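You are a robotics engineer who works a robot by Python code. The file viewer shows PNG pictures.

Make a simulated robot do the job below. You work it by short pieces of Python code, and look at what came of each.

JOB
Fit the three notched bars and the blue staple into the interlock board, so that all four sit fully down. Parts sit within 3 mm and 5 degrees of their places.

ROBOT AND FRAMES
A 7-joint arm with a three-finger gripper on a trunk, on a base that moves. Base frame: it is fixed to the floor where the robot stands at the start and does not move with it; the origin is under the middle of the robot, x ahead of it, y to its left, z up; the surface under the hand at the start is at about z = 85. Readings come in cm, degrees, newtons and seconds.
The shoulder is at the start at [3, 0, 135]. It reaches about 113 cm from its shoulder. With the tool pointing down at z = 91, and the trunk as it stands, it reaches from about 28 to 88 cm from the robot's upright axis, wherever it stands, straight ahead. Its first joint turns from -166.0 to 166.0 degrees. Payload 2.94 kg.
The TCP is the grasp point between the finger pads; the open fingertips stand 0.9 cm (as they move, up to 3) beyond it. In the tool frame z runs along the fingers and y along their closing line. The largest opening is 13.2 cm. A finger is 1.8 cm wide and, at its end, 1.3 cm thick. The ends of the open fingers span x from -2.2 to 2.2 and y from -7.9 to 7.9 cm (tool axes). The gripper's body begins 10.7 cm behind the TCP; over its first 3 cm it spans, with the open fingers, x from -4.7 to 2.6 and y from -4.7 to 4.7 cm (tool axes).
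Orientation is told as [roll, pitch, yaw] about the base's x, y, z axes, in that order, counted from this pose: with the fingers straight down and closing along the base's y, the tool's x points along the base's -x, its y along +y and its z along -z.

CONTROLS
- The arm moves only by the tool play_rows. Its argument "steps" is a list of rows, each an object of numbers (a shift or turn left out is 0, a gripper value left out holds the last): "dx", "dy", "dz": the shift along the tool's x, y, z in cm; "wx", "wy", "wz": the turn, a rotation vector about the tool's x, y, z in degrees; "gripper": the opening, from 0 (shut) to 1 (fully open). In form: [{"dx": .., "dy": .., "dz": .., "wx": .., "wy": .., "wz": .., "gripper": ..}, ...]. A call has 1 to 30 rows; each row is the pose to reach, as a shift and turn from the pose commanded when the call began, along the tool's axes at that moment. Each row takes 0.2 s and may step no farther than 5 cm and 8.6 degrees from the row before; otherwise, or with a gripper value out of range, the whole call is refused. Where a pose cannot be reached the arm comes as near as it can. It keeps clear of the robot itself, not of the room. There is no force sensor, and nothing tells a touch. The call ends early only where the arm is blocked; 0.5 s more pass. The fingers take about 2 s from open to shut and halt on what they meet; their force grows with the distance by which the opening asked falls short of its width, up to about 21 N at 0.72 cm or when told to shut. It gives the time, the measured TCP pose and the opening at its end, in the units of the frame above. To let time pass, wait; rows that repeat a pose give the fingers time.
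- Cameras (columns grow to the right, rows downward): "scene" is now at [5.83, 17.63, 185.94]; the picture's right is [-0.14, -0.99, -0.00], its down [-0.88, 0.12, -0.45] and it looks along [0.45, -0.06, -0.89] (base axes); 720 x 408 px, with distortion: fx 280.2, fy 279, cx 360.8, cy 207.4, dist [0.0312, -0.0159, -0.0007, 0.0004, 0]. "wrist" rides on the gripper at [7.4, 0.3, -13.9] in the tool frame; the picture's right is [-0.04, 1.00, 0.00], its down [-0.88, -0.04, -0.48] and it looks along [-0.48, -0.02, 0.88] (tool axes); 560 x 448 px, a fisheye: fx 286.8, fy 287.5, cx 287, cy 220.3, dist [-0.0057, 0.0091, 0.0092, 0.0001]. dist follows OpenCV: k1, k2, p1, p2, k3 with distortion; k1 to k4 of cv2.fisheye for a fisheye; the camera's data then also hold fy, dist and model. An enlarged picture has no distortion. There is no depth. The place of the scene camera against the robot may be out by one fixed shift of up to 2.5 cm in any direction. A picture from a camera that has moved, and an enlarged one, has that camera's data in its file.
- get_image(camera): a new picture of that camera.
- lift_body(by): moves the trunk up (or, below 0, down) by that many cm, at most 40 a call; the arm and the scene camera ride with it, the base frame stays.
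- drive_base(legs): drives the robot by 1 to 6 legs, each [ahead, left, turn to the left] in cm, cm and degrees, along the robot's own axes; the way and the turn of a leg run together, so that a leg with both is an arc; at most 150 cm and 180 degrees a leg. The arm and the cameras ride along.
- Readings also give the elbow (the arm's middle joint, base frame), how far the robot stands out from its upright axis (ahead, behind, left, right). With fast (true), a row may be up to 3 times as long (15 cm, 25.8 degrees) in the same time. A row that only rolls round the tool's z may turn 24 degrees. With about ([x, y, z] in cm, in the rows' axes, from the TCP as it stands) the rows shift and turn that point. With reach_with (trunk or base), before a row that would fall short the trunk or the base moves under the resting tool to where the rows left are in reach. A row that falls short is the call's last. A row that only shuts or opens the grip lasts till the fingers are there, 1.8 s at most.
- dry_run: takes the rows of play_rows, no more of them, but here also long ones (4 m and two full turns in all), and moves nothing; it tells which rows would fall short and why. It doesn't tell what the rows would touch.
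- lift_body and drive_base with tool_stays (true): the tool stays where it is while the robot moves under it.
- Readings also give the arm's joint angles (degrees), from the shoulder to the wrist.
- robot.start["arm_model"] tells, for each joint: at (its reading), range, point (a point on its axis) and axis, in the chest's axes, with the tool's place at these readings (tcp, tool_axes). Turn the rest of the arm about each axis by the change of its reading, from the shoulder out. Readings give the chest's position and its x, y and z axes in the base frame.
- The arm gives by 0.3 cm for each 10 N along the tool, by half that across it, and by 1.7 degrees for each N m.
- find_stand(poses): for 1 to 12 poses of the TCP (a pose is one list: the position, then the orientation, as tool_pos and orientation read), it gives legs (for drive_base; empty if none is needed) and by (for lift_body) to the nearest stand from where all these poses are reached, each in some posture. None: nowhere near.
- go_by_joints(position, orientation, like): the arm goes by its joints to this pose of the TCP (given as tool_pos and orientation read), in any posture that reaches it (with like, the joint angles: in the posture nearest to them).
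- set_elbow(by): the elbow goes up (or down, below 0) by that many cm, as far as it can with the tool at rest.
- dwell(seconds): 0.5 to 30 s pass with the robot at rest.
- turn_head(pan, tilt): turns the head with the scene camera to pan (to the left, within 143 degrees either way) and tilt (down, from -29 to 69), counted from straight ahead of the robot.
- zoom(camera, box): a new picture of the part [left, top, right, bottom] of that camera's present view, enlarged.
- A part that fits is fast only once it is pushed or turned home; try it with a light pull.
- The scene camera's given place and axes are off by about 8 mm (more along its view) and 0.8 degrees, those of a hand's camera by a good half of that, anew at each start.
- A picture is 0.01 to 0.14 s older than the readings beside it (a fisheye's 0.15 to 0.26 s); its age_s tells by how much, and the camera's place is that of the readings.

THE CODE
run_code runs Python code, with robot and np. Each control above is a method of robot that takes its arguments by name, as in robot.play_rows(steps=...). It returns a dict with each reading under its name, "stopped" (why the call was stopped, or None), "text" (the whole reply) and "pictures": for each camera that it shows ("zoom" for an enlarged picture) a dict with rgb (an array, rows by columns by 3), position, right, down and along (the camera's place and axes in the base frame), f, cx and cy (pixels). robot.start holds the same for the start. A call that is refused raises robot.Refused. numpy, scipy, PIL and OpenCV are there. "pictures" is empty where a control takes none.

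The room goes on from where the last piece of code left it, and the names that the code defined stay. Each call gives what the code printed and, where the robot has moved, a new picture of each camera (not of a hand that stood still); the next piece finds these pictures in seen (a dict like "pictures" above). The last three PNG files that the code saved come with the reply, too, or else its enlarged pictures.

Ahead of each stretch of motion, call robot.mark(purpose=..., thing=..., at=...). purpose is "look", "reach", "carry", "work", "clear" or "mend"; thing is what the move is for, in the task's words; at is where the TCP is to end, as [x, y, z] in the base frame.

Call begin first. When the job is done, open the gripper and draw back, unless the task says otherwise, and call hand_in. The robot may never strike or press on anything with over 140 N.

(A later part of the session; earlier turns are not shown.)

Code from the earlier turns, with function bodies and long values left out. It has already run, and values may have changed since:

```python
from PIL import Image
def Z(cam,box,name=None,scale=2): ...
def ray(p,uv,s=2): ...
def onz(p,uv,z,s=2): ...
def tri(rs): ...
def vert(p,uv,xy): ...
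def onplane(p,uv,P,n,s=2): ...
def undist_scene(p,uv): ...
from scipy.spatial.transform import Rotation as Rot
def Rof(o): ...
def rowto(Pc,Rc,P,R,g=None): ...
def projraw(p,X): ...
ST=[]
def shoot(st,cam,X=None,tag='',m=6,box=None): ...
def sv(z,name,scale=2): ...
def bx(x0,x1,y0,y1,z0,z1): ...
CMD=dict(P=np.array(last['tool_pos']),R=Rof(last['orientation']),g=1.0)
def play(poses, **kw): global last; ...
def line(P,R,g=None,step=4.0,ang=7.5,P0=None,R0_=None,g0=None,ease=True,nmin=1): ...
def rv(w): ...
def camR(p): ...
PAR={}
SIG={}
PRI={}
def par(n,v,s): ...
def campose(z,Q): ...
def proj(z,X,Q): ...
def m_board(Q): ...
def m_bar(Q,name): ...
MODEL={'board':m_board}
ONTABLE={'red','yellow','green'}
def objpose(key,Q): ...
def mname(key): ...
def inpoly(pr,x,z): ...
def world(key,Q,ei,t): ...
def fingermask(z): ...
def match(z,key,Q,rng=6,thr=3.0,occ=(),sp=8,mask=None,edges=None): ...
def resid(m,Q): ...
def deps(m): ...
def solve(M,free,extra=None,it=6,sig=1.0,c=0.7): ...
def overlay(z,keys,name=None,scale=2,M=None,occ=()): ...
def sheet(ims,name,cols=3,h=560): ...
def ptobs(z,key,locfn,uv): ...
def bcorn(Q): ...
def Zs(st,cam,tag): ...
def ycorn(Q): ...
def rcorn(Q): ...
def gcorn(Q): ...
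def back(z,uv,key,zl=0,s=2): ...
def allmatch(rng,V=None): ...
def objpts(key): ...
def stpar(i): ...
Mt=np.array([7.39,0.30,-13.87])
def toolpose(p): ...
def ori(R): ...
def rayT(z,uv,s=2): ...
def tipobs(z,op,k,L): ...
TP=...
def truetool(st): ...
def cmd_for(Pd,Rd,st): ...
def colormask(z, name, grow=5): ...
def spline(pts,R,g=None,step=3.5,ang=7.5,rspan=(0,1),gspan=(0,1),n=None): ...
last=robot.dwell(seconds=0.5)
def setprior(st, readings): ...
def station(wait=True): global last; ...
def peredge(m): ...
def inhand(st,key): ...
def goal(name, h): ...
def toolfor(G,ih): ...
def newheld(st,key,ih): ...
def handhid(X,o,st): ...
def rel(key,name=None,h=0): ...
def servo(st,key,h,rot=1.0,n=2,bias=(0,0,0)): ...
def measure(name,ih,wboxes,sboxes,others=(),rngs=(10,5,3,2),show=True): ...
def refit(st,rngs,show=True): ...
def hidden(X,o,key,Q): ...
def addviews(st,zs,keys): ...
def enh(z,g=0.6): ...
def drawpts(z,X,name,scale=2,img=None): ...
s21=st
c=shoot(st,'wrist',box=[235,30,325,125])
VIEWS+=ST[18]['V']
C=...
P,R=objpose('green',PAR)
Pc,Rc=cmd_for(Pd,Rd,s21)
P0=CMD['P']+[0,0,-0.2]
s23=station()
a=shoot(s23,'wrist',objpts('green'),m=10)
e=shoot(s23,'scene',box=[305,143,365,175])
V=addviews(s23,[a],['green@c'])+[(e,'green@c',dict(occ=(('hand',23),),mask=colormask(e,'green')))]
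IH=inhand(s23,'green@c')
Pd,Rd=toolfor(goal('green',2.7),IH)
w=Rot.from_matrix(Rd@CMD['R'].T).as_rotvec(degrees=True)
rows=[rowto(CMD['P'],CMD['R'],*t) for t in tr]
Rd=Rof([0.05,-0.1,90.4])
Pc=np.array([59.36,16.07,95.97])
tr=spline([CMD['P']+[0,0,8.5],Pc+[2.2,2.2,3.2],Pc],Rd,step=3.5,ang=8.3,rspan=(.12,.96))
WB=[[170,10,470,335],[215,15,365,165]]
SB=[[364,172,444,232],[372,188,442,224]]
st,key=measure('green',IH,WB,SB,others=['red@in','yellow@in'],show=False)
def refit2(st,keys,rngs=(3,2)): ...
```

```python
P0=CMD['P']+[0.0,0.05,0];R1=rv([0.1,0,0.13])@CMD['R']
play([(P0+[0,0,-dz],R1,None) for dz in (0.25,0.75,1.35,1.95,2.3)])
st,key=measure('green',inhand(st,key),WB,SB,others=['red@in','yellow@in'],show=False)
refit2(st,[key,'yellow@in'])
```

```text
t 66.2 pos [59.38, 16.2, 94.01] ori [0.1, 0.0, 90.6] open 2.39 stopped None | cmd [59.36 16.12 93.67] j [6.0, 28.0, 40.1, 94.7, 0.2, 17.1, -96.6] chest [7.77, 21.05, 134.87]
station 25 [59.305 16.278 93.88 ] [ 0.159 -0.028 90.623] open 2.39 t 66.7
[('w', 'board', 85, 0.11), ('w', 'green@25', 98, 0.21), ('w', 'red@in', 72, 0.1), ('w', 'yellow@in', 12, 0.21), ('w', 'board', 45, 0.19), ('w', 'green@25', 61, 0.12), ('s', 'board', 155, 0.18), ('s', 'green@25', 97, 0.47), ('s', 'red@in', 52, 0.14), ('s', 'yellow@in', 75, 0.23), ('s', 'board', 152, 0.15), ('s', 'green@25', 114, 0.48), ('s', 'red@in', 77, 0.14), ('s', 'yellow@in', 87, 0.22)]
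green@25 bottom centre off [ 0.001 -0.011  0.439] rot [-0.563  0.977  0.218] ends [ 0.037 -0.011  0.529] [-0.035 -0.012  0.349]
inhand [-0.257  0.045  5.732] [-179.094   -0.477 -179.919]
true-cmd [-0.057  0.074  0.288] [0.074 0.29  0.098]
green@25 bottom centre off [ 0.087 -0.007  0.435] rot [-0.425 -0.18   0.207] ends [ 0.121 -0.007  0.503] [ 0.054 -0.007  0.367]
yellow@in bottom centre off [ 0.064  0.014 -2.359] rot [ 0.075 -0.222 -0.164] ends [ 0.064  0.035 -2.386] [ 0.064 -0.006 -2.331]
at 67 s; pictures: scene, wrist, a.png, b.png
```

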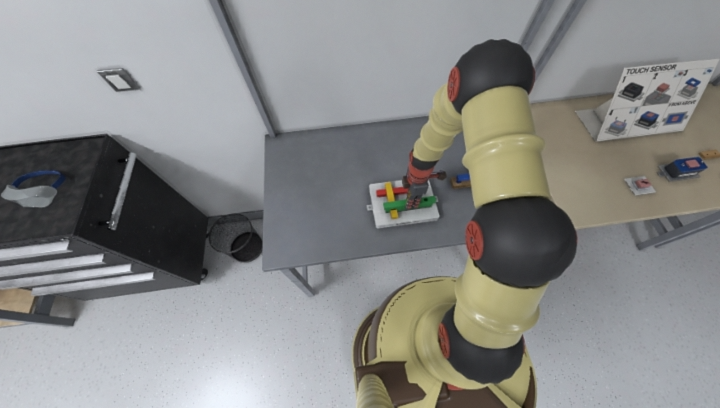

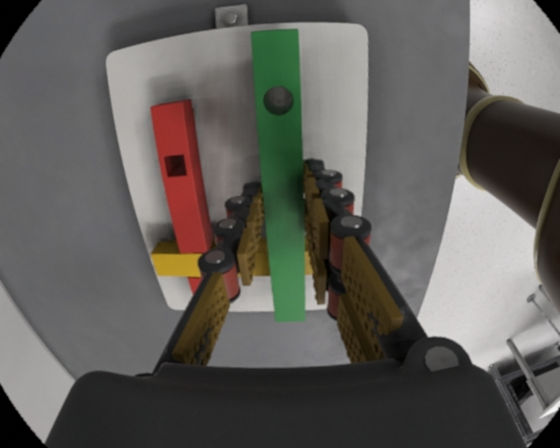

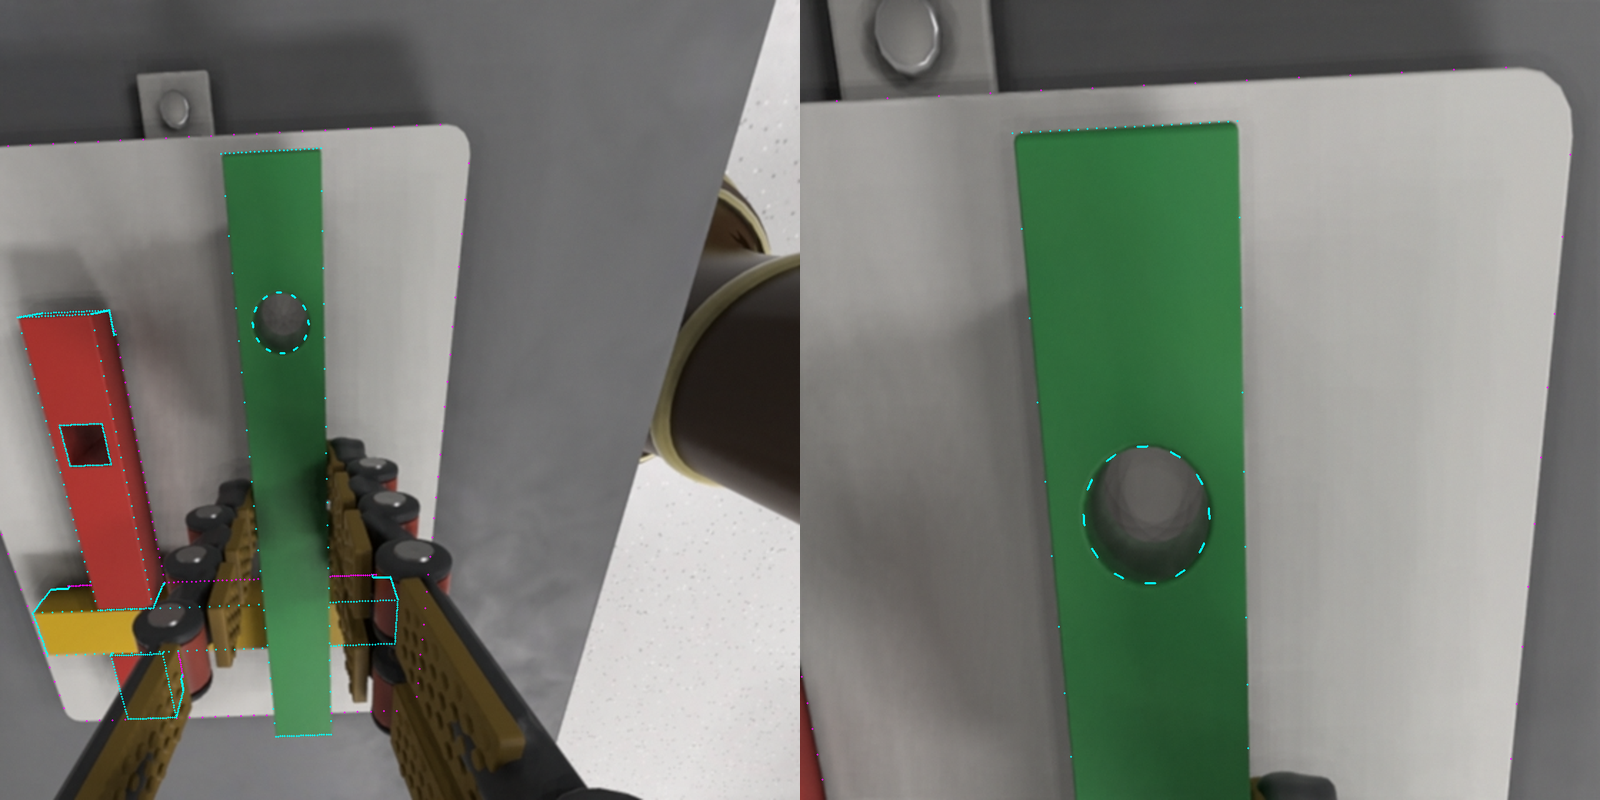

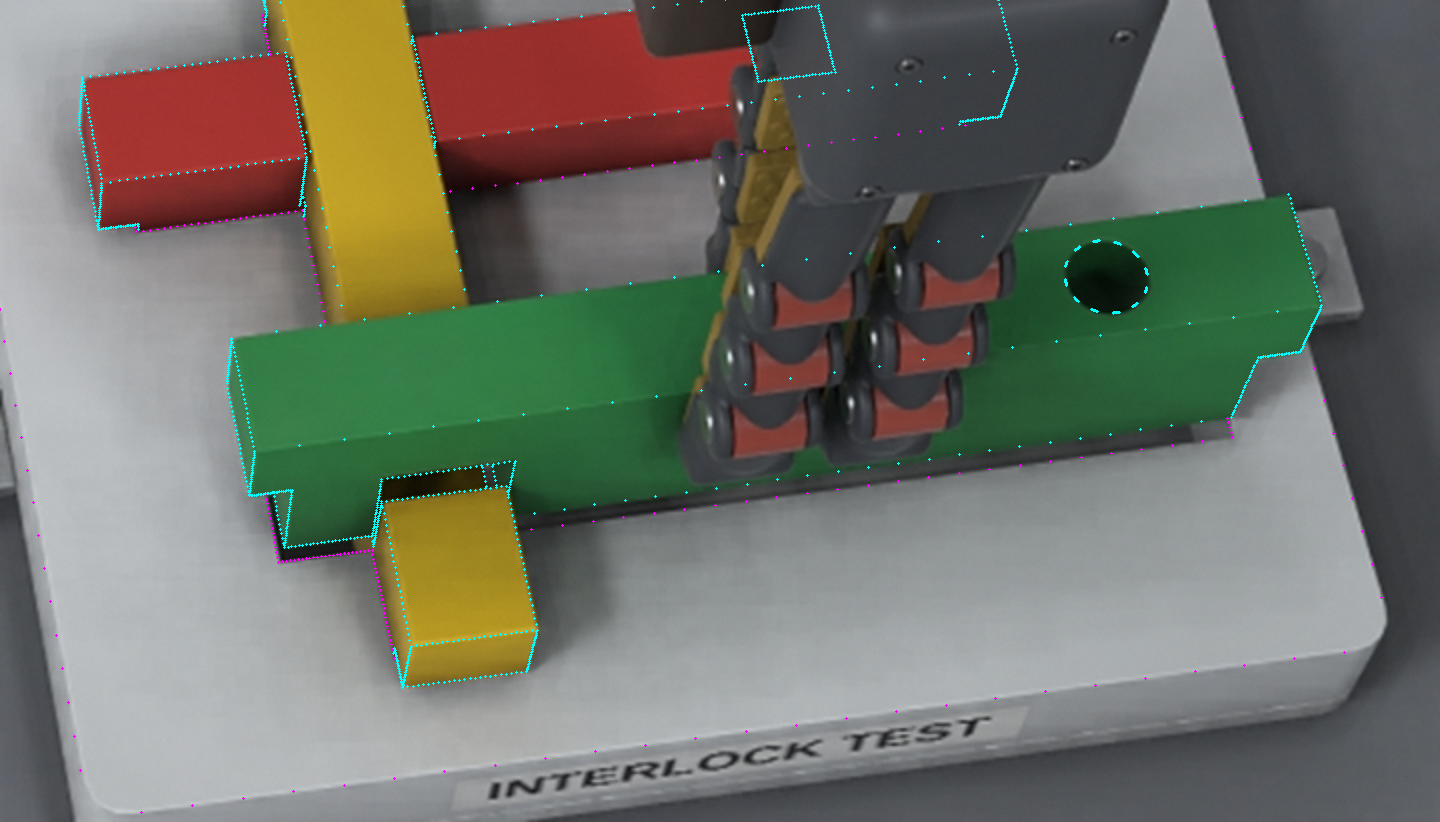

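```python
IHg=inhand(ST[24],'green@24')
P0=CMD['P']+[-0.08,0.01,0]
play([(P0+[0,0,-dz],CMD['R'],None) for dz in (0.1,0.35,0.68)])
def ihprior(st,key,ih,s=(0.015,0.015,0.03,0.15,0.15,0.06)):
    def fn(Q):
        P,R=toolpose(st['wrist']);n=Q['w%d'%st['i']];Rt=rv(n[3:])@R;Pt=st['wrist']['position']+n[:3]-Rt@Mt
        Po,Ro=objpose(key,Q)
        return np.r_[Rt.T@(Po-Pt)-ih[0],Rot.from_matrix(Rt.T@Ro@ih[1].T).as_rotvec(degrees=True)]/np.array(s)
    return dict(fn=fn,deps={'w%d'%st['i'],key},w=1.0)
def measure2(name,ih,wboxes,sboxes,others=(),free=(),s=None):
    st=station();key='%s@%d'%(name,st['i']);newheld(st,key,ih)
    zs=[shoot(st,'wrist',box=b) for b in wboxes]+[shoot(st,'scene',box=b) for b in sboxes]
    keys=['board',key]+list(others);V=addviews(st,zs,keys);st['V']=V;st['key']=key;st['zs']=zs;st['keys']=keys
    pr=ihprior(st,key,ih)
    for rng,sel in ((10,'wrist'),(5,'wrist'),(3,None),(2,None)):
        m=allmatch(rng,[v for v in V if sel is None or v[0]['cam']==sel or v[1]=='board']);solve(m+[pr],['w%d'%st['i'],'s%d'%st['i'],key]+(list(free) if sel is None else []),it=3,c=max(.7,rng/3))
    print([(x['z']['cam'][0],x['key'],len(x['t']),round(float(np.median(abs(resid(x,PAR)))),2)) for x in m])
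    for k in [key]+list(free):rel(k)
    i2=inhand(st,key);print('inhand',i2[0],Rot.from_matrix(i2[1]).as_euler('xyz',degrees=True))
    P,R=truetool(st);print('true-cmd',P-st['cP'],ori(R)-ori(st['cR']))
    sheet([overlay(z,st['keys']) for z in st['zs'] if z['cam']=='wrist'][:2],'a.png',cols=2,h=800);overlay(st['zs'][-1],st['keys'],'b.png')
    return st,key
st,key=measure2('green',IHg,WB,SB,others=['red@in','yellow@in'],free=['yellow@in'])
```

```text
t 67.9 pos [59.17, 16.19, 93.25] ori [0.0, 0.0, 90.5] open 2.39 stopped None | cmd [59.28 16.13 92.99] j [5.9, 29.4, 38.9, 95.5, 0.1, 15.9, -96.4] chest [7.77, 21.07, 134.87]
station 26 [59.187 16.189 93.231] [ 0.023 -0.035 90.516] open 2.39 t 68.4
[('w', 'board', 84, 0.09), ('w', 'green@26', 93, 0.2), ('w', 'red@in', 75, 0.17), ('w', 'yellow@in', 15, 0.38), ('w', 'board', 38, 0.08), ('w', 'green@26', 60, 0.13), ('s', 'board', 154, 0.2), ('s', 'green@26', 88, 0.25), ('s', 'red@in', 51, 0.17), ('s', 'yellow@in', 77, 0.22), ('s', 'board', 152, 0.12), ('s', 'green@26', 107, 0.32), ('s', 'red@in', 76, 0.11), ('s', 'yellow@in', 94, 0.2)]
green@26 bottom centre off [-0.011 -0.05  -0.292] rot [-0.345 -0.277  0.142] ends [ 0.011 -0.05  -0.236] [-0.034 -0.05  -0.347]
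yellow@in bottom centre off [ 0.079  0.009 -2.351] rot [ 0.253 -0.387  0.042] ends [ 0.079  0.004 -2.399] [ 0.078  0.014 -2.303]
inhand [-0.26  -0.038  5.743] [ 179.796   -0.341 -179.911]
true-cmd [-0.088  0.012  0.248] [-0.07   0.209  0.027]
at 68 s; pictures: scene, wrist, a.png, b.png
```

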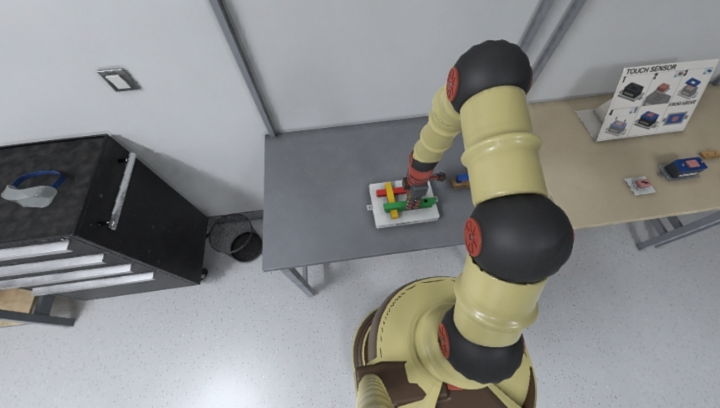

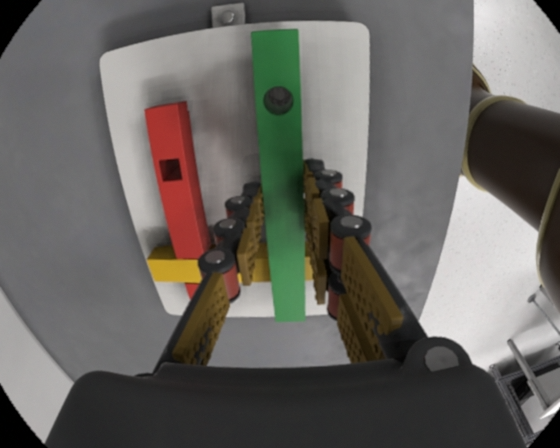

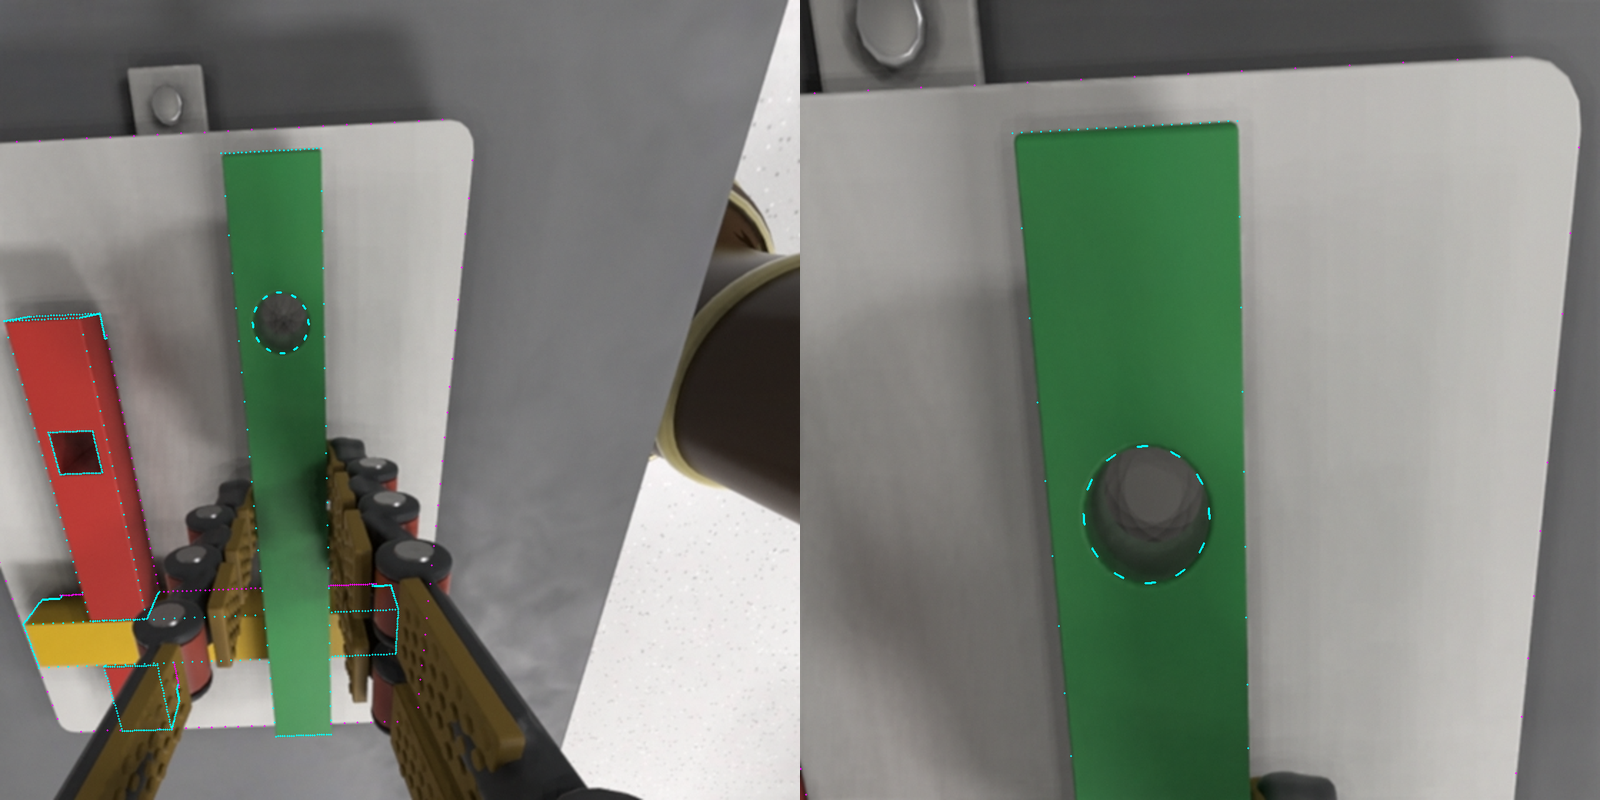

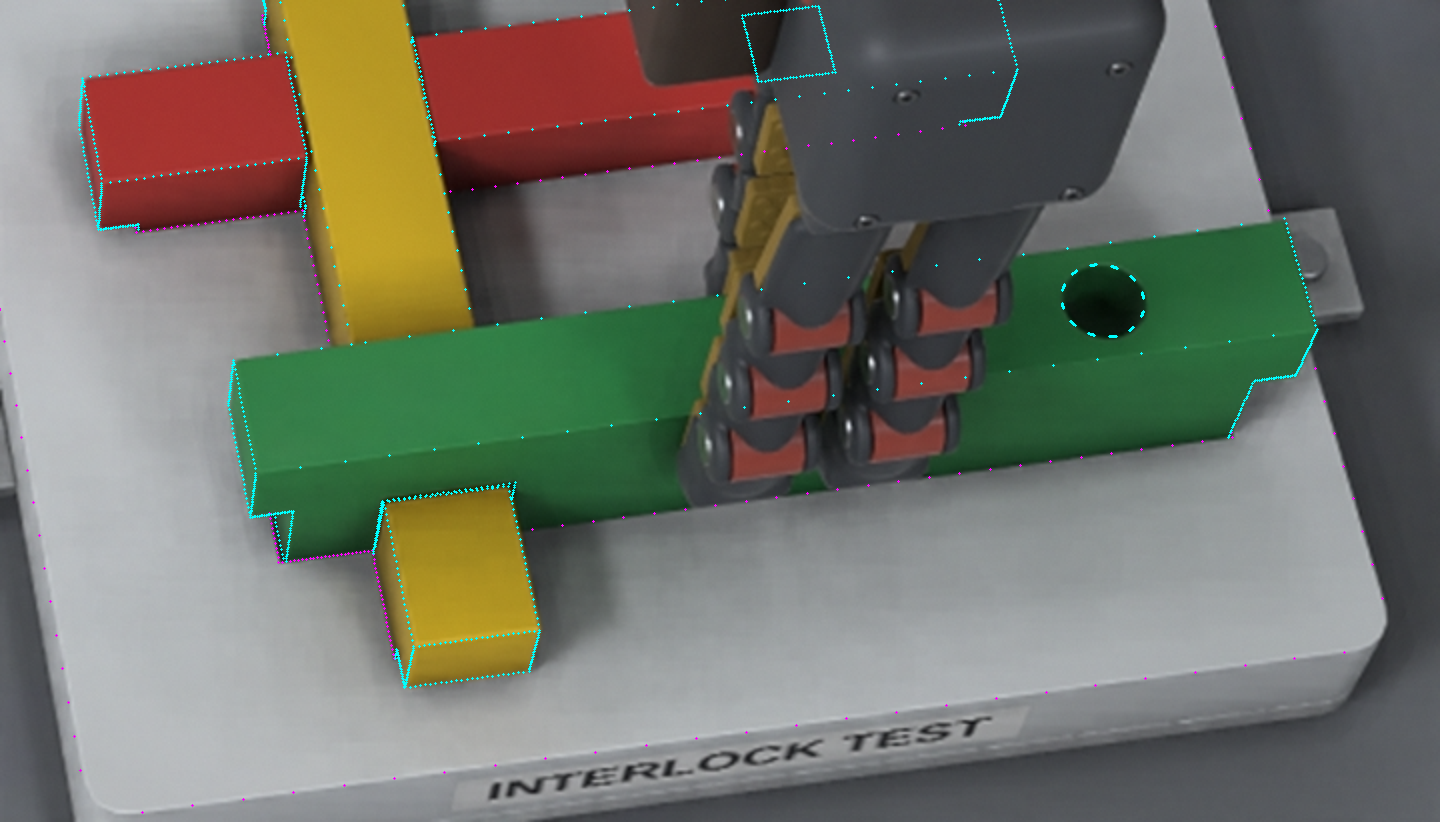

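```python
robot.mark(purpose='work',thing='green notched bar',at=[59.25,16.2,91.15])
P0=CMD['P']+[0.09,0.04,0]
r=play([(P0+[0,0,-dz],CMD['R'],None) for dz in (0.03,0.3,0.75)])
lag=r['tool_pos'][2]-CMD['P'][2];print('lag',lag)
if lag<0.5:
    play([(P0+[-0.04,0,-dz],CMD['R'],None) for dz in (1.3,1.9,2.35)])
st,key=measure2('green',IHg,WB,SB,others=['red@in','yellow@in'],free=['yellow@in'])
```

```text
t 69.4 pos [59.18, 16.16, 92.63] ori [0.2, 0.1, 90.6] open 2.39 stopped None | cmd [59.37 16.17 92.24] j [5.8, 30.5, 39.0, 94.7, -0.2, 15.7, -96.0] chest [7.79, 21.04, 134.87]
lag 0.39000000000000057
t 70.4 pos [59.27, 16.28, 91.09] ori [0.1, -0.1, 90.5] open 2.39 stopped None | cmd [59.33 16.17 90.64] j [5.9, 32.1, 39.4, 93.5, 0.3, 14.8, -96.6] chest [7.43, 21.05, 134.91]
station 27 [59.242 16.28  91.078] [ 0.176 -0.047 90.462] open 2.39 t 70.9
[('w', 'board', 78, 0.08), ('w', 'green@27', 88, 0.26), ('w', 'red@in', 64, 0.1), ('w', 'yellow@in', 29, 0.27), ('w', 'board', 28, 0.27), ('w', 'green@27', 58, 0.37), ('s', 'board', 154, 0.18), ('s', 'green@27', 78, 0.21), ('s', 'red@in', 48, 0.16), ('s', 'yellow@in', 85, 0.19), ('s', 'board', 148, 0.17), ('s', 'green@27', 89, 0.33), ('s', 'red@in', 72, 0.15), ('s', 'yellow@in', 101, 0.17)]
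green@27 bottom centre off [ 0.042 -0.007 -2.298] rot [-0.327 -0.24  -0.004] ends [ 0.042 -0.006 -2.246] [ 0.043 -0.007 -2.351]
yellow@in bottom centre off [ 0.009  0.003 -2.332] rot [ 0.063 -0.178  0.11 ] ends [ 0.009 -0.011 -2.353] [ 0.009  0.016 -2.31 ]
inhand [-0.265 -0.03   5.724] [ 179.676   -0.326 -179.854]
true-cmd [-0.062  0.011  0.572] [ 0.086  0.207 -0.064]
at 71 s; pictures: scene, wrist, a.png, b.png
```

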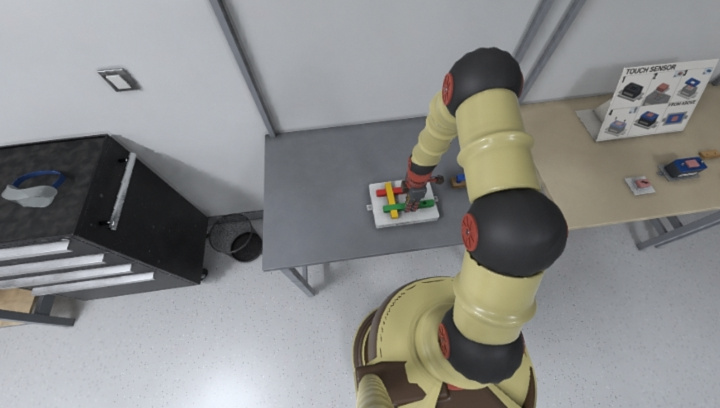

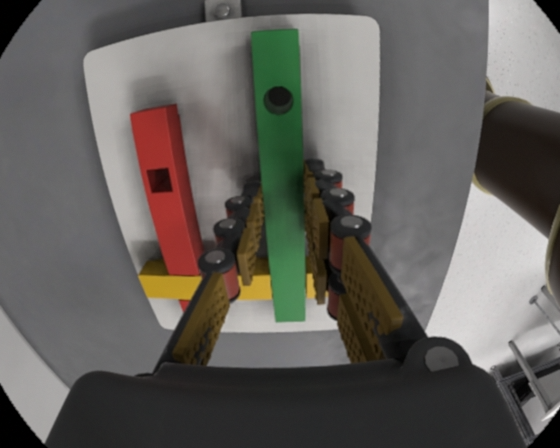

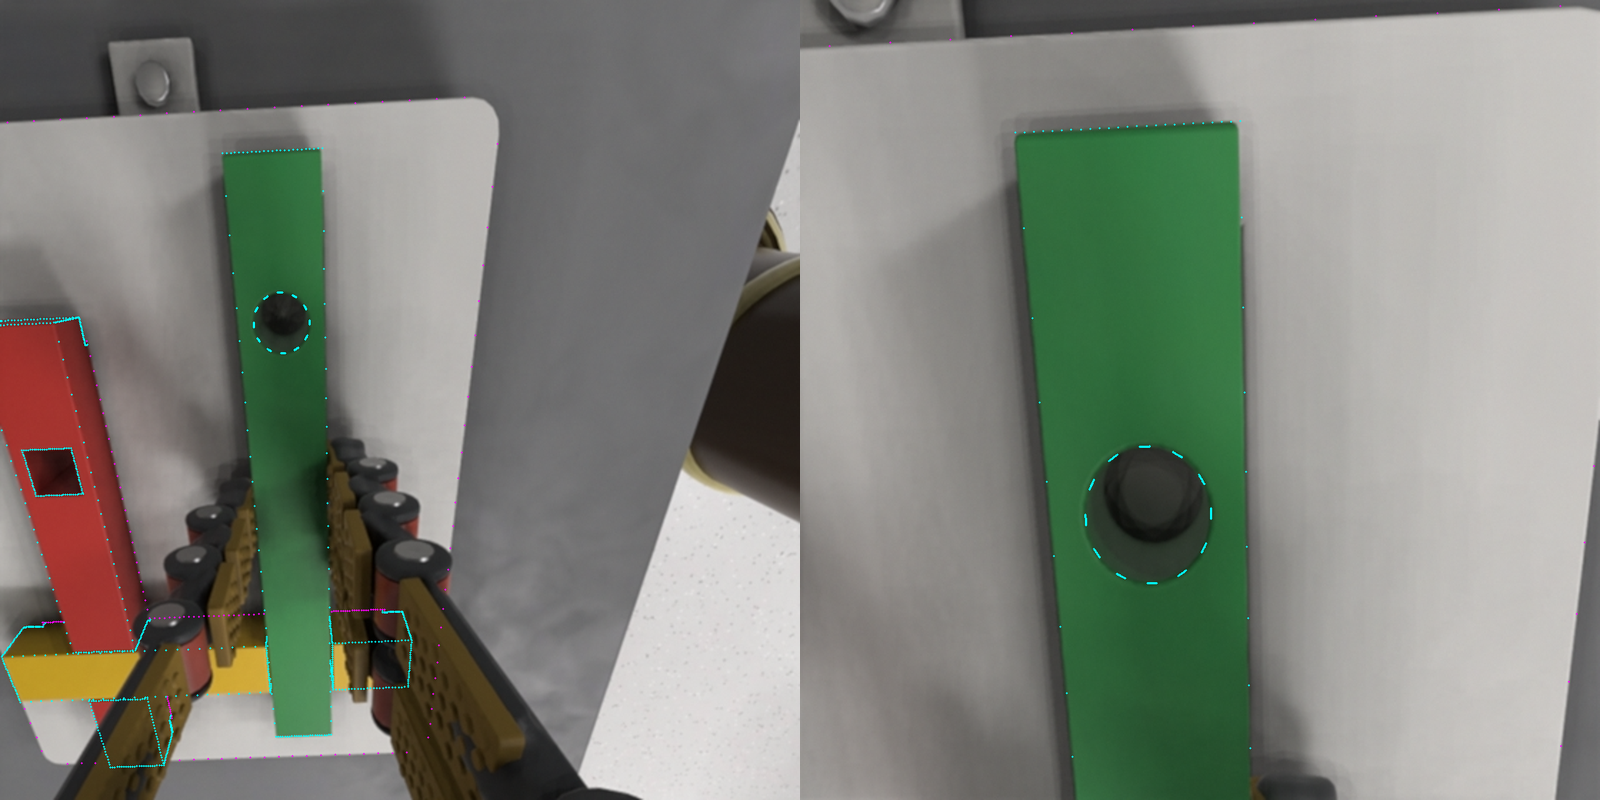

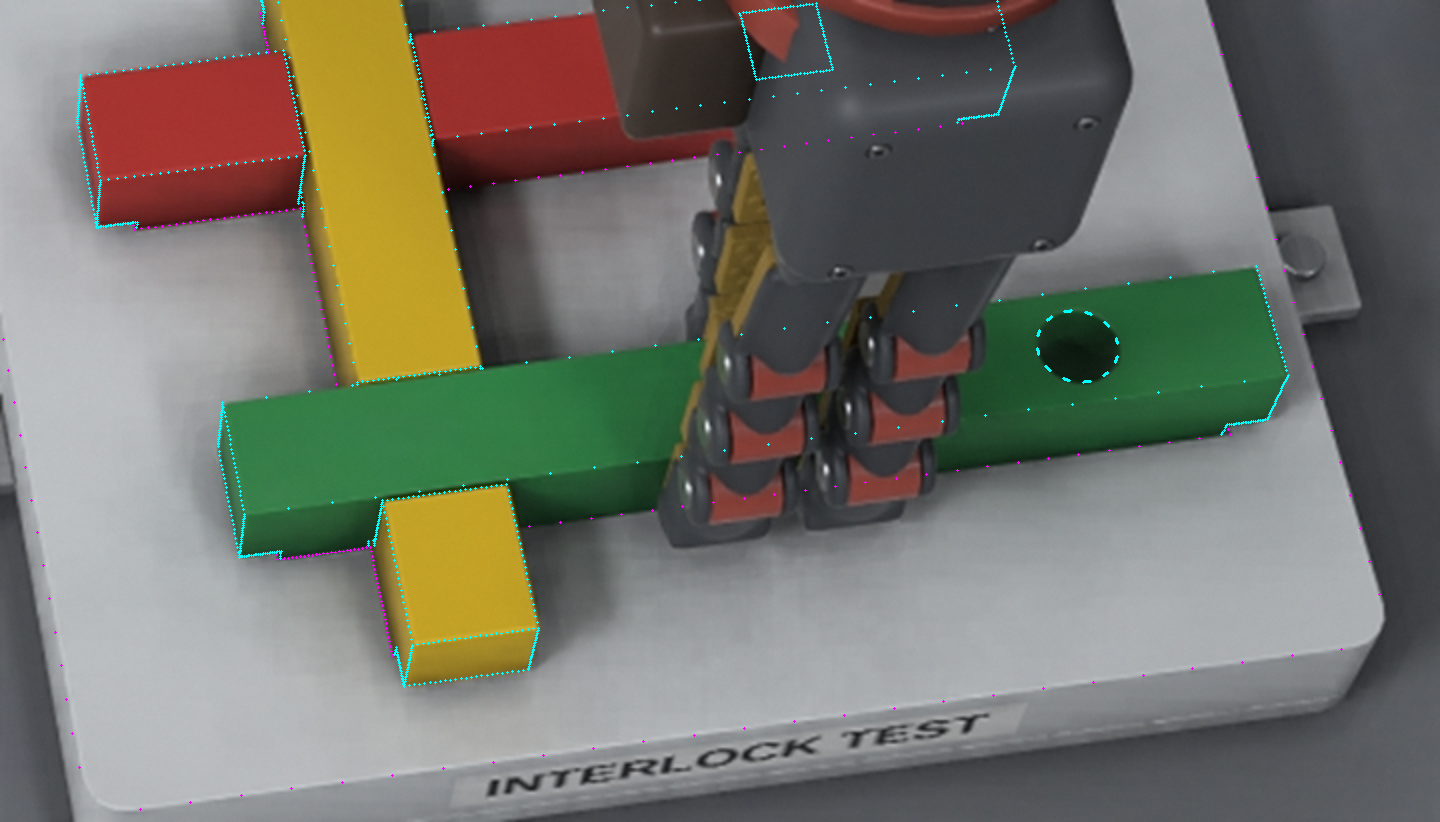

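```python
s27=st
par('staple_d',[11.1,2.0,1.6],.5)
def m_staple(Q):
    L,w,h=Q['staple_d'][:3];pr=[(-L/2,0),(L/2,0),(L/2,h),(-L/2,h)];E=[]
    for i in range(4):
        a,b=pr[i],pr[(i+1)%4]
        for y in(-w/2,w/2):E.append([(a[0],y,a[1]),(b[0],y,b[1])])
        E.append([(a[0],-w/2,a[1]),(a[0],w/2,a[1])])
    return np.array(E,float),[(np.array(pr),w)]
MODEL['staple']=m_staple
par('staple',[68.5,-11.5,89,0,0,90],[3,3,3,1,1,5])
def sc(idx):
    def f(Q):
        L,w,h=Q['staple_d'][:3];return [(a*L/2,b*w/2,c*h) for a,b,c in idx]
    return f
# local +x = base +y, local +y = base -x (near)
pm=[ptobs(Zs(0,'scene','staple')[0],'staple',sc([(1,-1,1),(1,1,1),(-1,-1,1),(-1,1,1),(1,1,0),(-1,1,0)]),[(345,286),(380,410),(1151,183),(1189,312),(365,482),(1166,381)]),
ptobs(Zs(15,'wrist','staple')[0],'staple',sc([(1,-1,1),(1,1,1),(-1,-1,1),(-1,1,1),(1,1,0),(-1,1,0)]),[(162,166),(125,405),(1016,437),(928,638),(127,452),(858,662)]),
ptobs(Zs(1,'wrist','staple')[0],'staple',sc([(1,-1,1),(1,1,1),(-1,-1,1),(-1,1,1)]),[(940,703),(940,550),(172,745),(156,593)])]
solve(pm,['staple','staple_d'],it=5);print(PAR['staple'],PAR['staple_d'],[np.round(m['fn'](PAR),1) for m in pm])
SV=[(z,'staple',dict(mask=colormask(z,'staple',3),edges=None)) for s_ in ST for z in s_['z'] if z['tag']=='staple']
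for rng in (4,3):
    m=allmatch(rng,SV);C=solve(m,['staple','staple_d'],it=3)
print(PAR['staple'],PAR['staple_d'],C)
sheet([overlay(v[0],['staple']) for v in SV],'a.png',cols=3,h=420)
def crop(z,box,k=5,g=0.55):
    im=Image.fromarray(enh(z,g)).crop([int(x/2) for x in box]);return im.resize((im.width*k,im.height*k),Image.BICUBIC)
sheet([crop(Zs(0,'scene','staple')[0],(300,380,560,580)),crop(Zs(0,'scene','staple')[0],(900,300,1160,500)),crop(Zs(15,'wrist','staple')[0],(100,380,360,580)),crop(Zs(15,'wrist','staple')[0],(620,520,880,720)),crop(Zs(2,'wrist','staple')[0],(720,500,980,700)),crop(Zs(0,'wrist','staple')[0],(130,480,390,680))],'b.png',cols=2,h=500)
```

```text
[ 68.879 -11.226  88.802   1.107  -0.723  90.619] [11.02   2.099  1.598] [array([-0.5, -1.2, -1.1,  0.8, -0.3,  0.1,  0.9, -1.2, -1.1, -0.3,  0. , -0.4]), array([-0.4, -0.5,  0.2,  0.4,  0.1, -0.2, -0.2,  0.4, -0.8,  0.1, -0.5, -0.5]), array([-2.2, -1. , -1.8, -0.1,  0.6, -1.4, -0.6,  0.1])]
[ 68.88  -11.22   88.789   1.729  -0.017  90.395] [11.051  2.123  1.566] {'staple': array([0.003, 0.003, 0.009, 0.158, 0.086, 0.037]), 'staple_d': array([0.008, 0.004, 0.011])}
at 71 s; pictures: b.png
```

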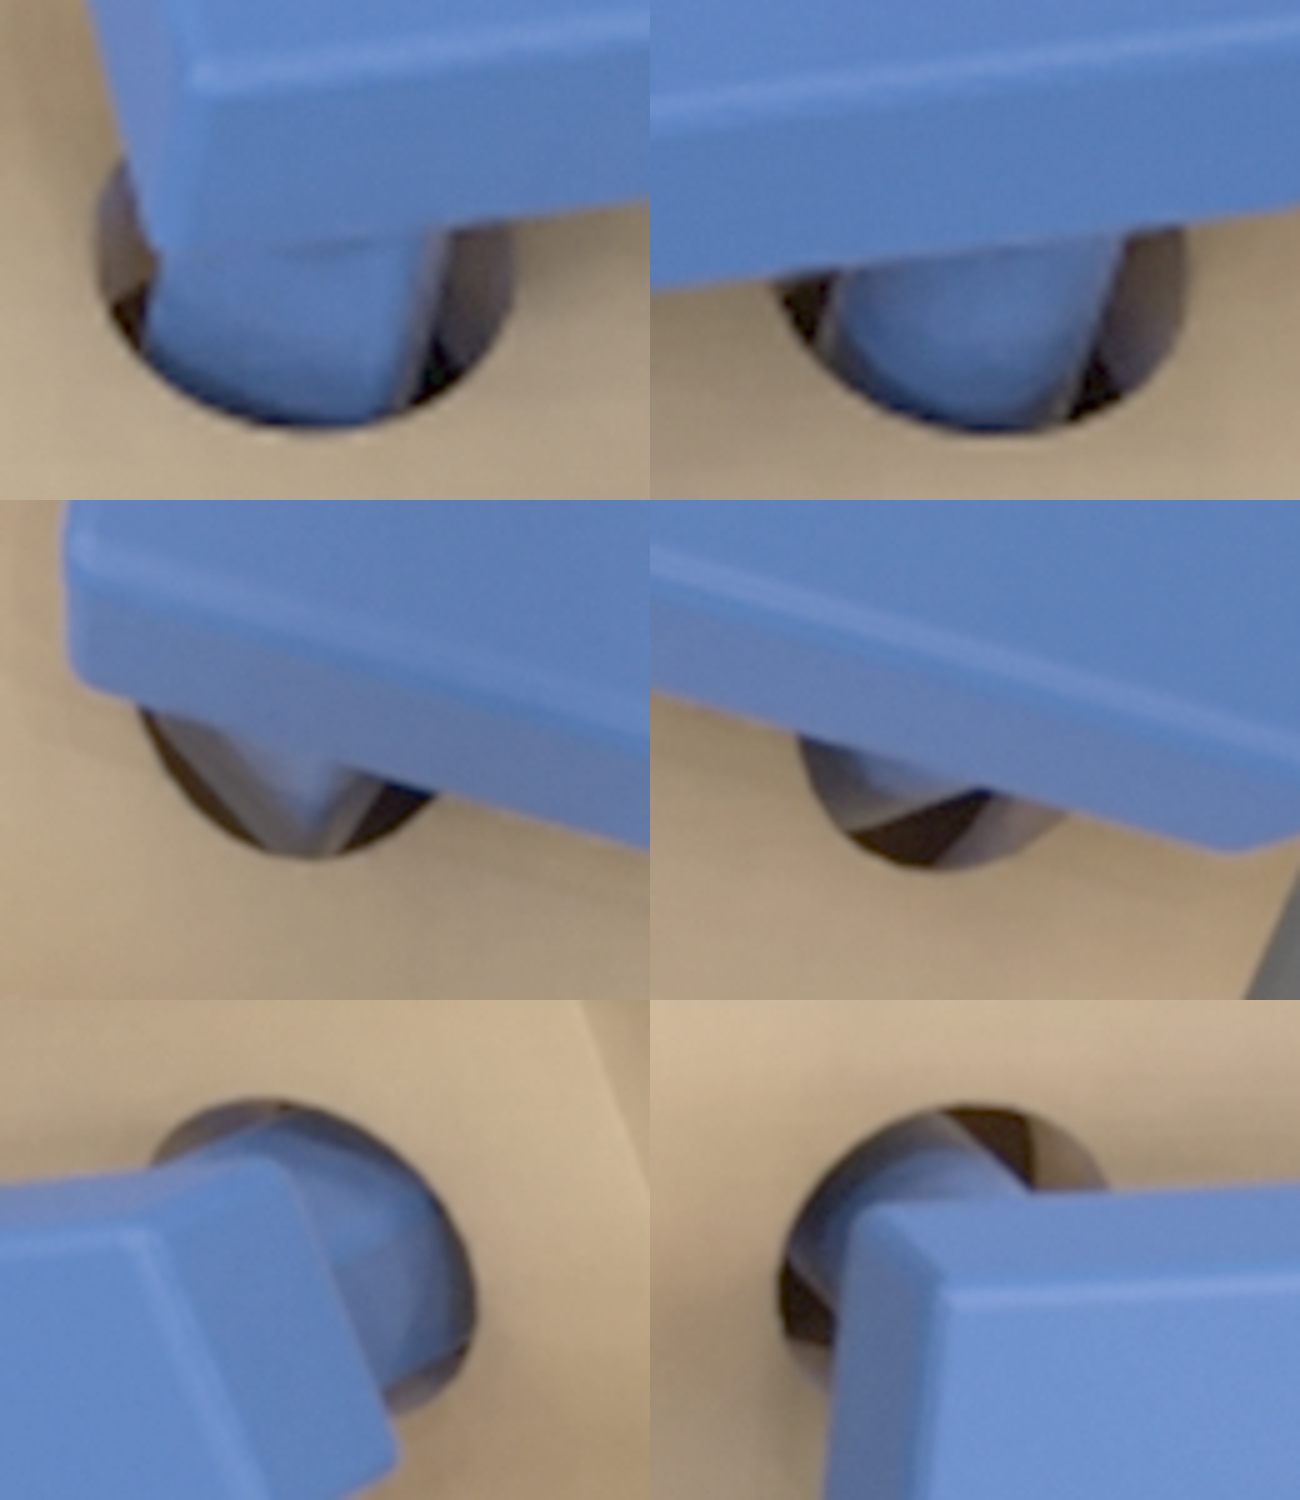

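```python
robot.mark(purpose='clear',thing='green notched bar',at=[59.25,16.2,97])
P0=CMD['P']+[-0.02,0,0.25];R1=CMD['R']
play([(P0,R1,None),(P0,R1,0.32)])
P,R=objpose('staple',PAR)
Pd=P+[0,0,PAR['staple_d'][2]+1.68];Rd=Rof([0,0,PAR['staple'][5]]);print(Pd,ori(Rd))
Pc=Pd+[0.12,-0.05,-0.22]
tr=spline([CMD['P']+[0,0,7],Pc+[-1,3,6.3],Pc+[0,0,3.6]],Rd,step=3.6,ang=8,rspan=(.15,.93))
rows=[rowto(CMD['P'],CMD['R'],*t) for t in tr];dr=robot.dry_run(steps=rows)['text'];print(len(rows),dr,last['opening'])
if last['opening']>3.7 and 'every row' in dr:
    robot.mark(purpose='reach',thing='blue staple',at=[float(x) for x in Pd])
    play(tr)
    st=station()
    a=shoot(st,'wrist',objpts('staple'),tag='staple',m=22);overlay(a,['staple'],'a.png')
    par('green@in',PAR['green@27'],[.3,.3,.3,1,1,1])
    b=shoot(st,'scene',box=[364,172,444,232]);overlay(b,['board','red@in','yellow@in','green@in'],'b.png')
```

```text
t 72.0 pos [59.22, 16.36, 90.96] ori [0.2, 0.0, 90.5] open 4.24 stopped None | cmd [59.31 16.17 90.89] j [5.8, 32.1, 39.4, 93.6, 0.0, 14.8, -96.2] chest [7.66, 21.19, 134.99]
[ 68.88  -11.22   92.036] [ 0.     0.    90.395]
11 every row is in reach 4.24
t 75.3 pos [68.84, -11.23, 95.66] ori [0.1, -0.3, 90.5] open 4.24 stopped None | cmd [ 69.    -11.27   95.416] j [29.1, 45.7, 26.6, 70.9, 0.3, 36.6, -119.7] chest [7.78, 20.93, 134.89]
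station 28 [ 68.874 -11.234  95.643] [ 0.11  -0.275 90.507] open 4.24 t 75.8
at 76 s; pictures: scene, wrist, a.png, b.png
```

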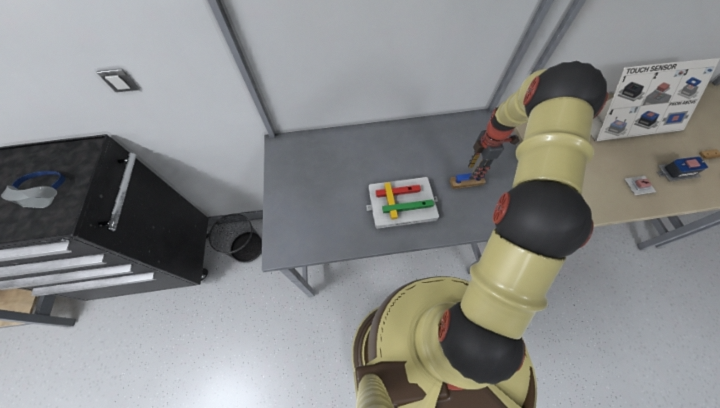

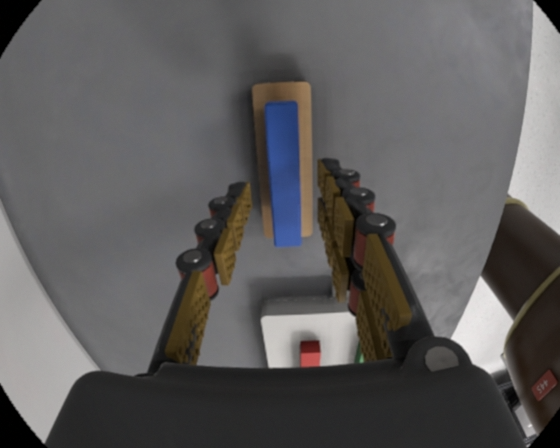

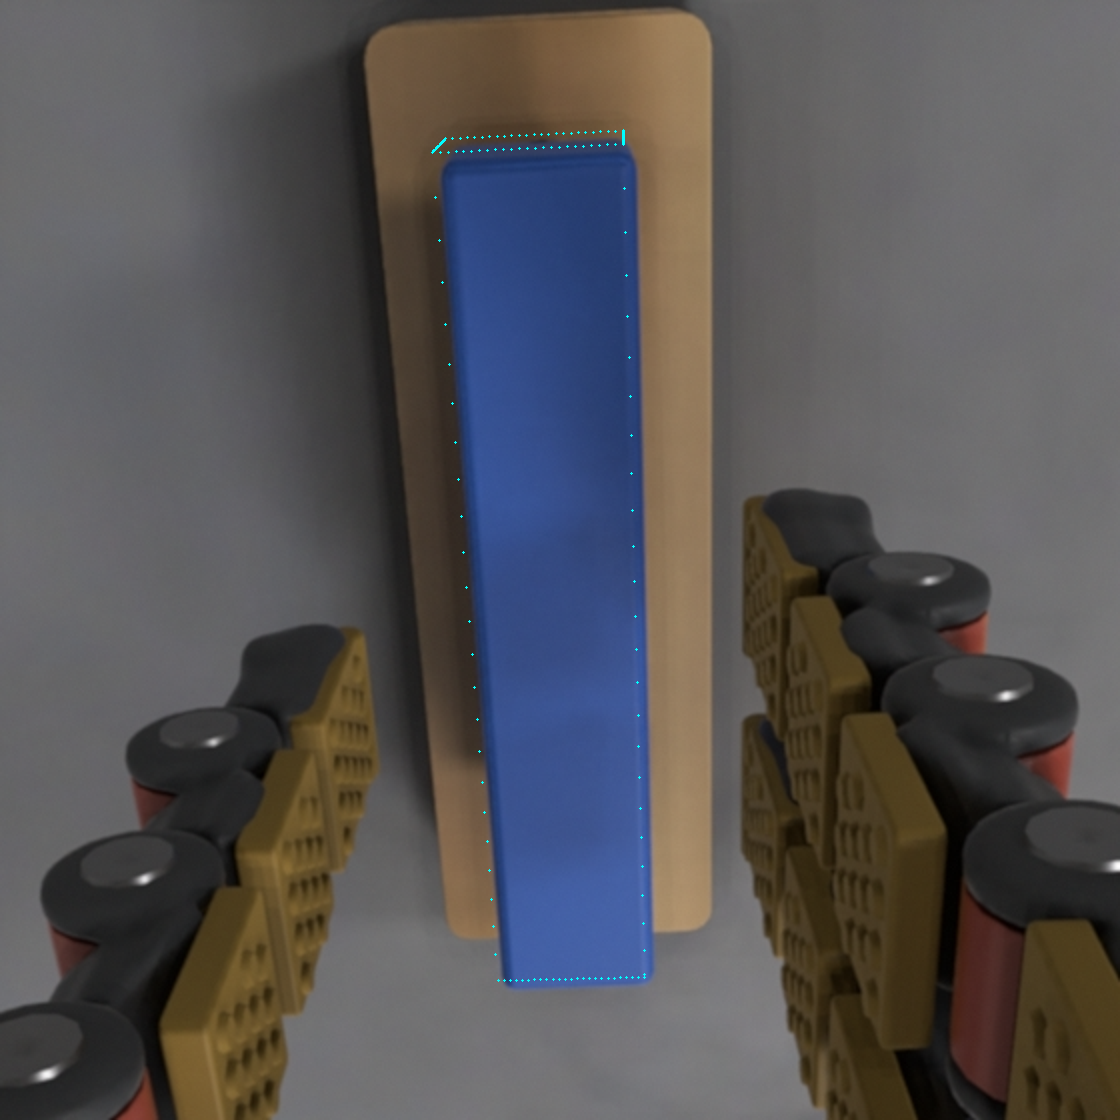

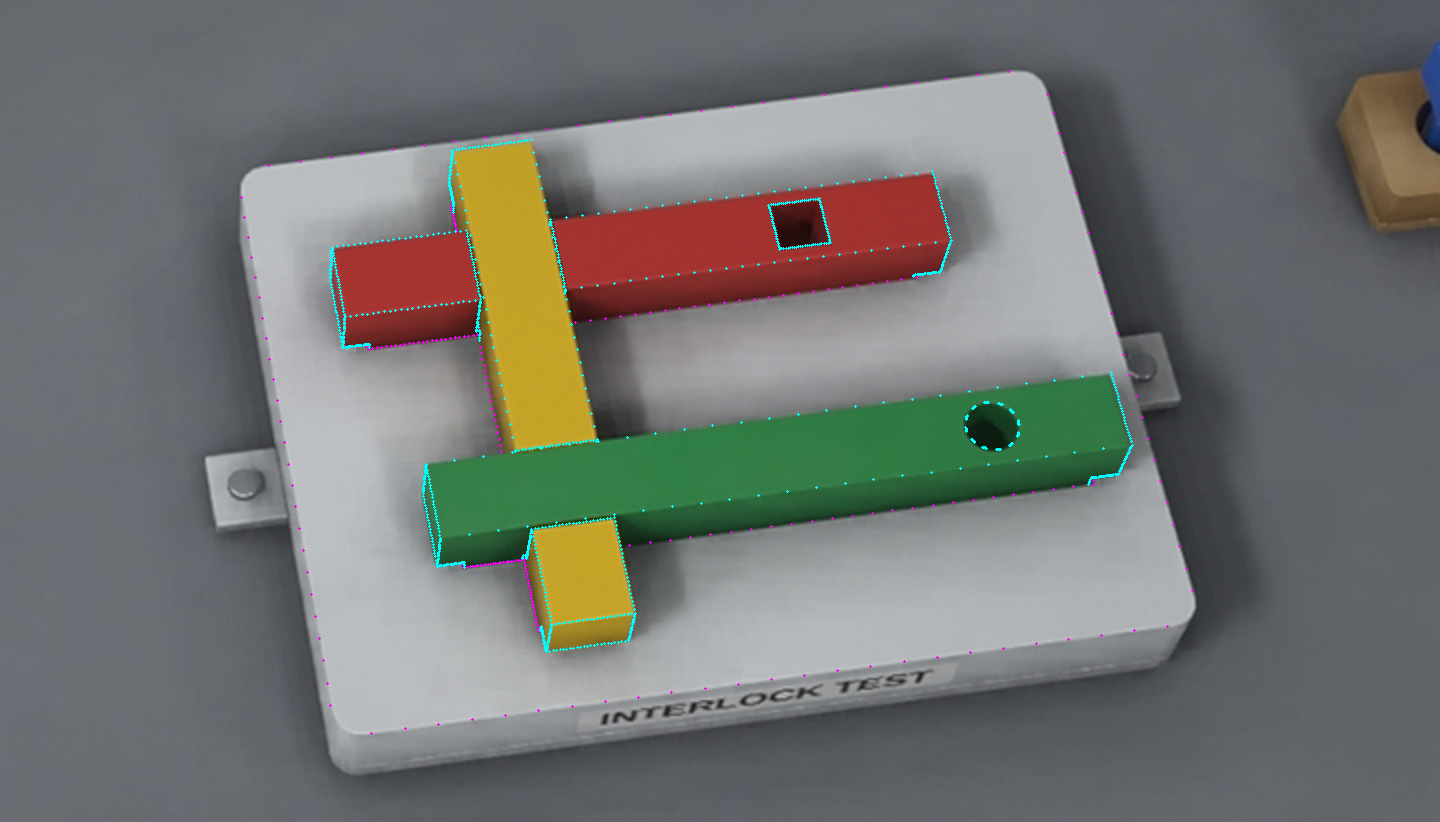

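```python
s28=st
e=shoot(st,'scene',box=[445,160,495,195],tag='staple');c=shoot(st,'wrist',box=[250,285,370,370]);b2=shoot(st,'scene',box=[395,178,440,215])
V=addviews(st,[b,b2,c],['board','red@in','yellow@in','green@in'])
SIG['w28'][:3]=0.1
VS=[(a,'staple',dict(occ=(('hand',28),),mask=colormask(a,'staple',9))),(e,'staple',dict(occ=(('hand',28),),mask=colormask(e,'staple',4)))]
for rng in (10,5,3,2):
    m=allmatch(rng,V+VS);solve(m,['w28','s28']+(['red@in','yellow@in','green@in'] if rng<5 else []),it=3,c=max(.7,rng/3))
s28['V']=V
for k in ['red@in','yellow@in','green@in']:rel(k)
m=allmatch(3,VS+SV)+allmatch(2,V);C=solve(m,['staple','staple_d','w28','s28'],it=3)
print(PAR['staple'],PAR['staple_d'],PAR['w28']-PRI['w28']);ih=inhand(st,'staple');print(ih[0],Rot.from_matrix(ih[1]).as_euler('xyz',degrees=True))
P,R=objpose('staple',PAR)
Pd=P+R@[0,0,0.8]+[0,0,PAR['staple_d'][2]-0.8+1.68];Rd=Rof([0,0,PAR['staple'][5]])
Pc,Rc=cmd_for(Pd,Rd,s28);print(Pd,Pc,ori(Rc))
sheet([overlay(a,['staple']),overlay(e,['staple'])],'b.png',cols=2,h=600)
robot.mark(purpose='reach',thing='blue staple',at=[float(x) for x in Pd])
play(line(Pc,Rc,step=1.4))
st=station()
a=shoot(st,'wrist',objpts('staple'),tag='staple',m=22);overlay(a,['staple'],'a.png')
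```

```text
red@in bottom centre off [ 0.062 -0.031 -2.438] rot [-0.333 -0.381 -0.429] ends [ 0.    -0.031 -2.391] [ 0.124 -0.032 -2.486]
yellow@in bottom centre off [ 0.031 -0.003 -2.389] rot [ 0.189 -0.096  0.084] ends [ 0.031 -0.013 -2.401] [ 0.031  0.007 -2.377]
green@in bottom centre off [ 0.044  0.069 -2.194] rot [-0.277 -0.879 -0.103] ends [ 0.027  0.069 -2.149] [ 0.061  0.069 -2.238]
[ 68.88  -11.22   88.802   1.805   0.051  90.372] [11.049  2.132  1.549] [ 0.105 -0.085 -0.142  0.081  0.017  0.03 ]
[-0.039  0.076  6.71 ] [-178.323   -0.406 -179.834]
[ 68.905 -11.219  92.03 ] [ 68.934 -11.189  91.935] [-0.128  0.355 90.229]
t 77.2 pos [68.87, -11.18, 92.19] ori [-0.2, 0.4, 90.0] open 4.24 stopped None | cmd [ 68.934 -11.189  91.935] j [29.0, 48.6, 27.5, 69.6, -0.2, 33.7, -118.7] chest [7.77, 20.93, 134.89]
station 29 [ 68.833 -11.141  92.174] [-0.19   0.341 89.978] open 4.24 t 77.7
at 78 s; pictures: scene, wrist, a.png
```

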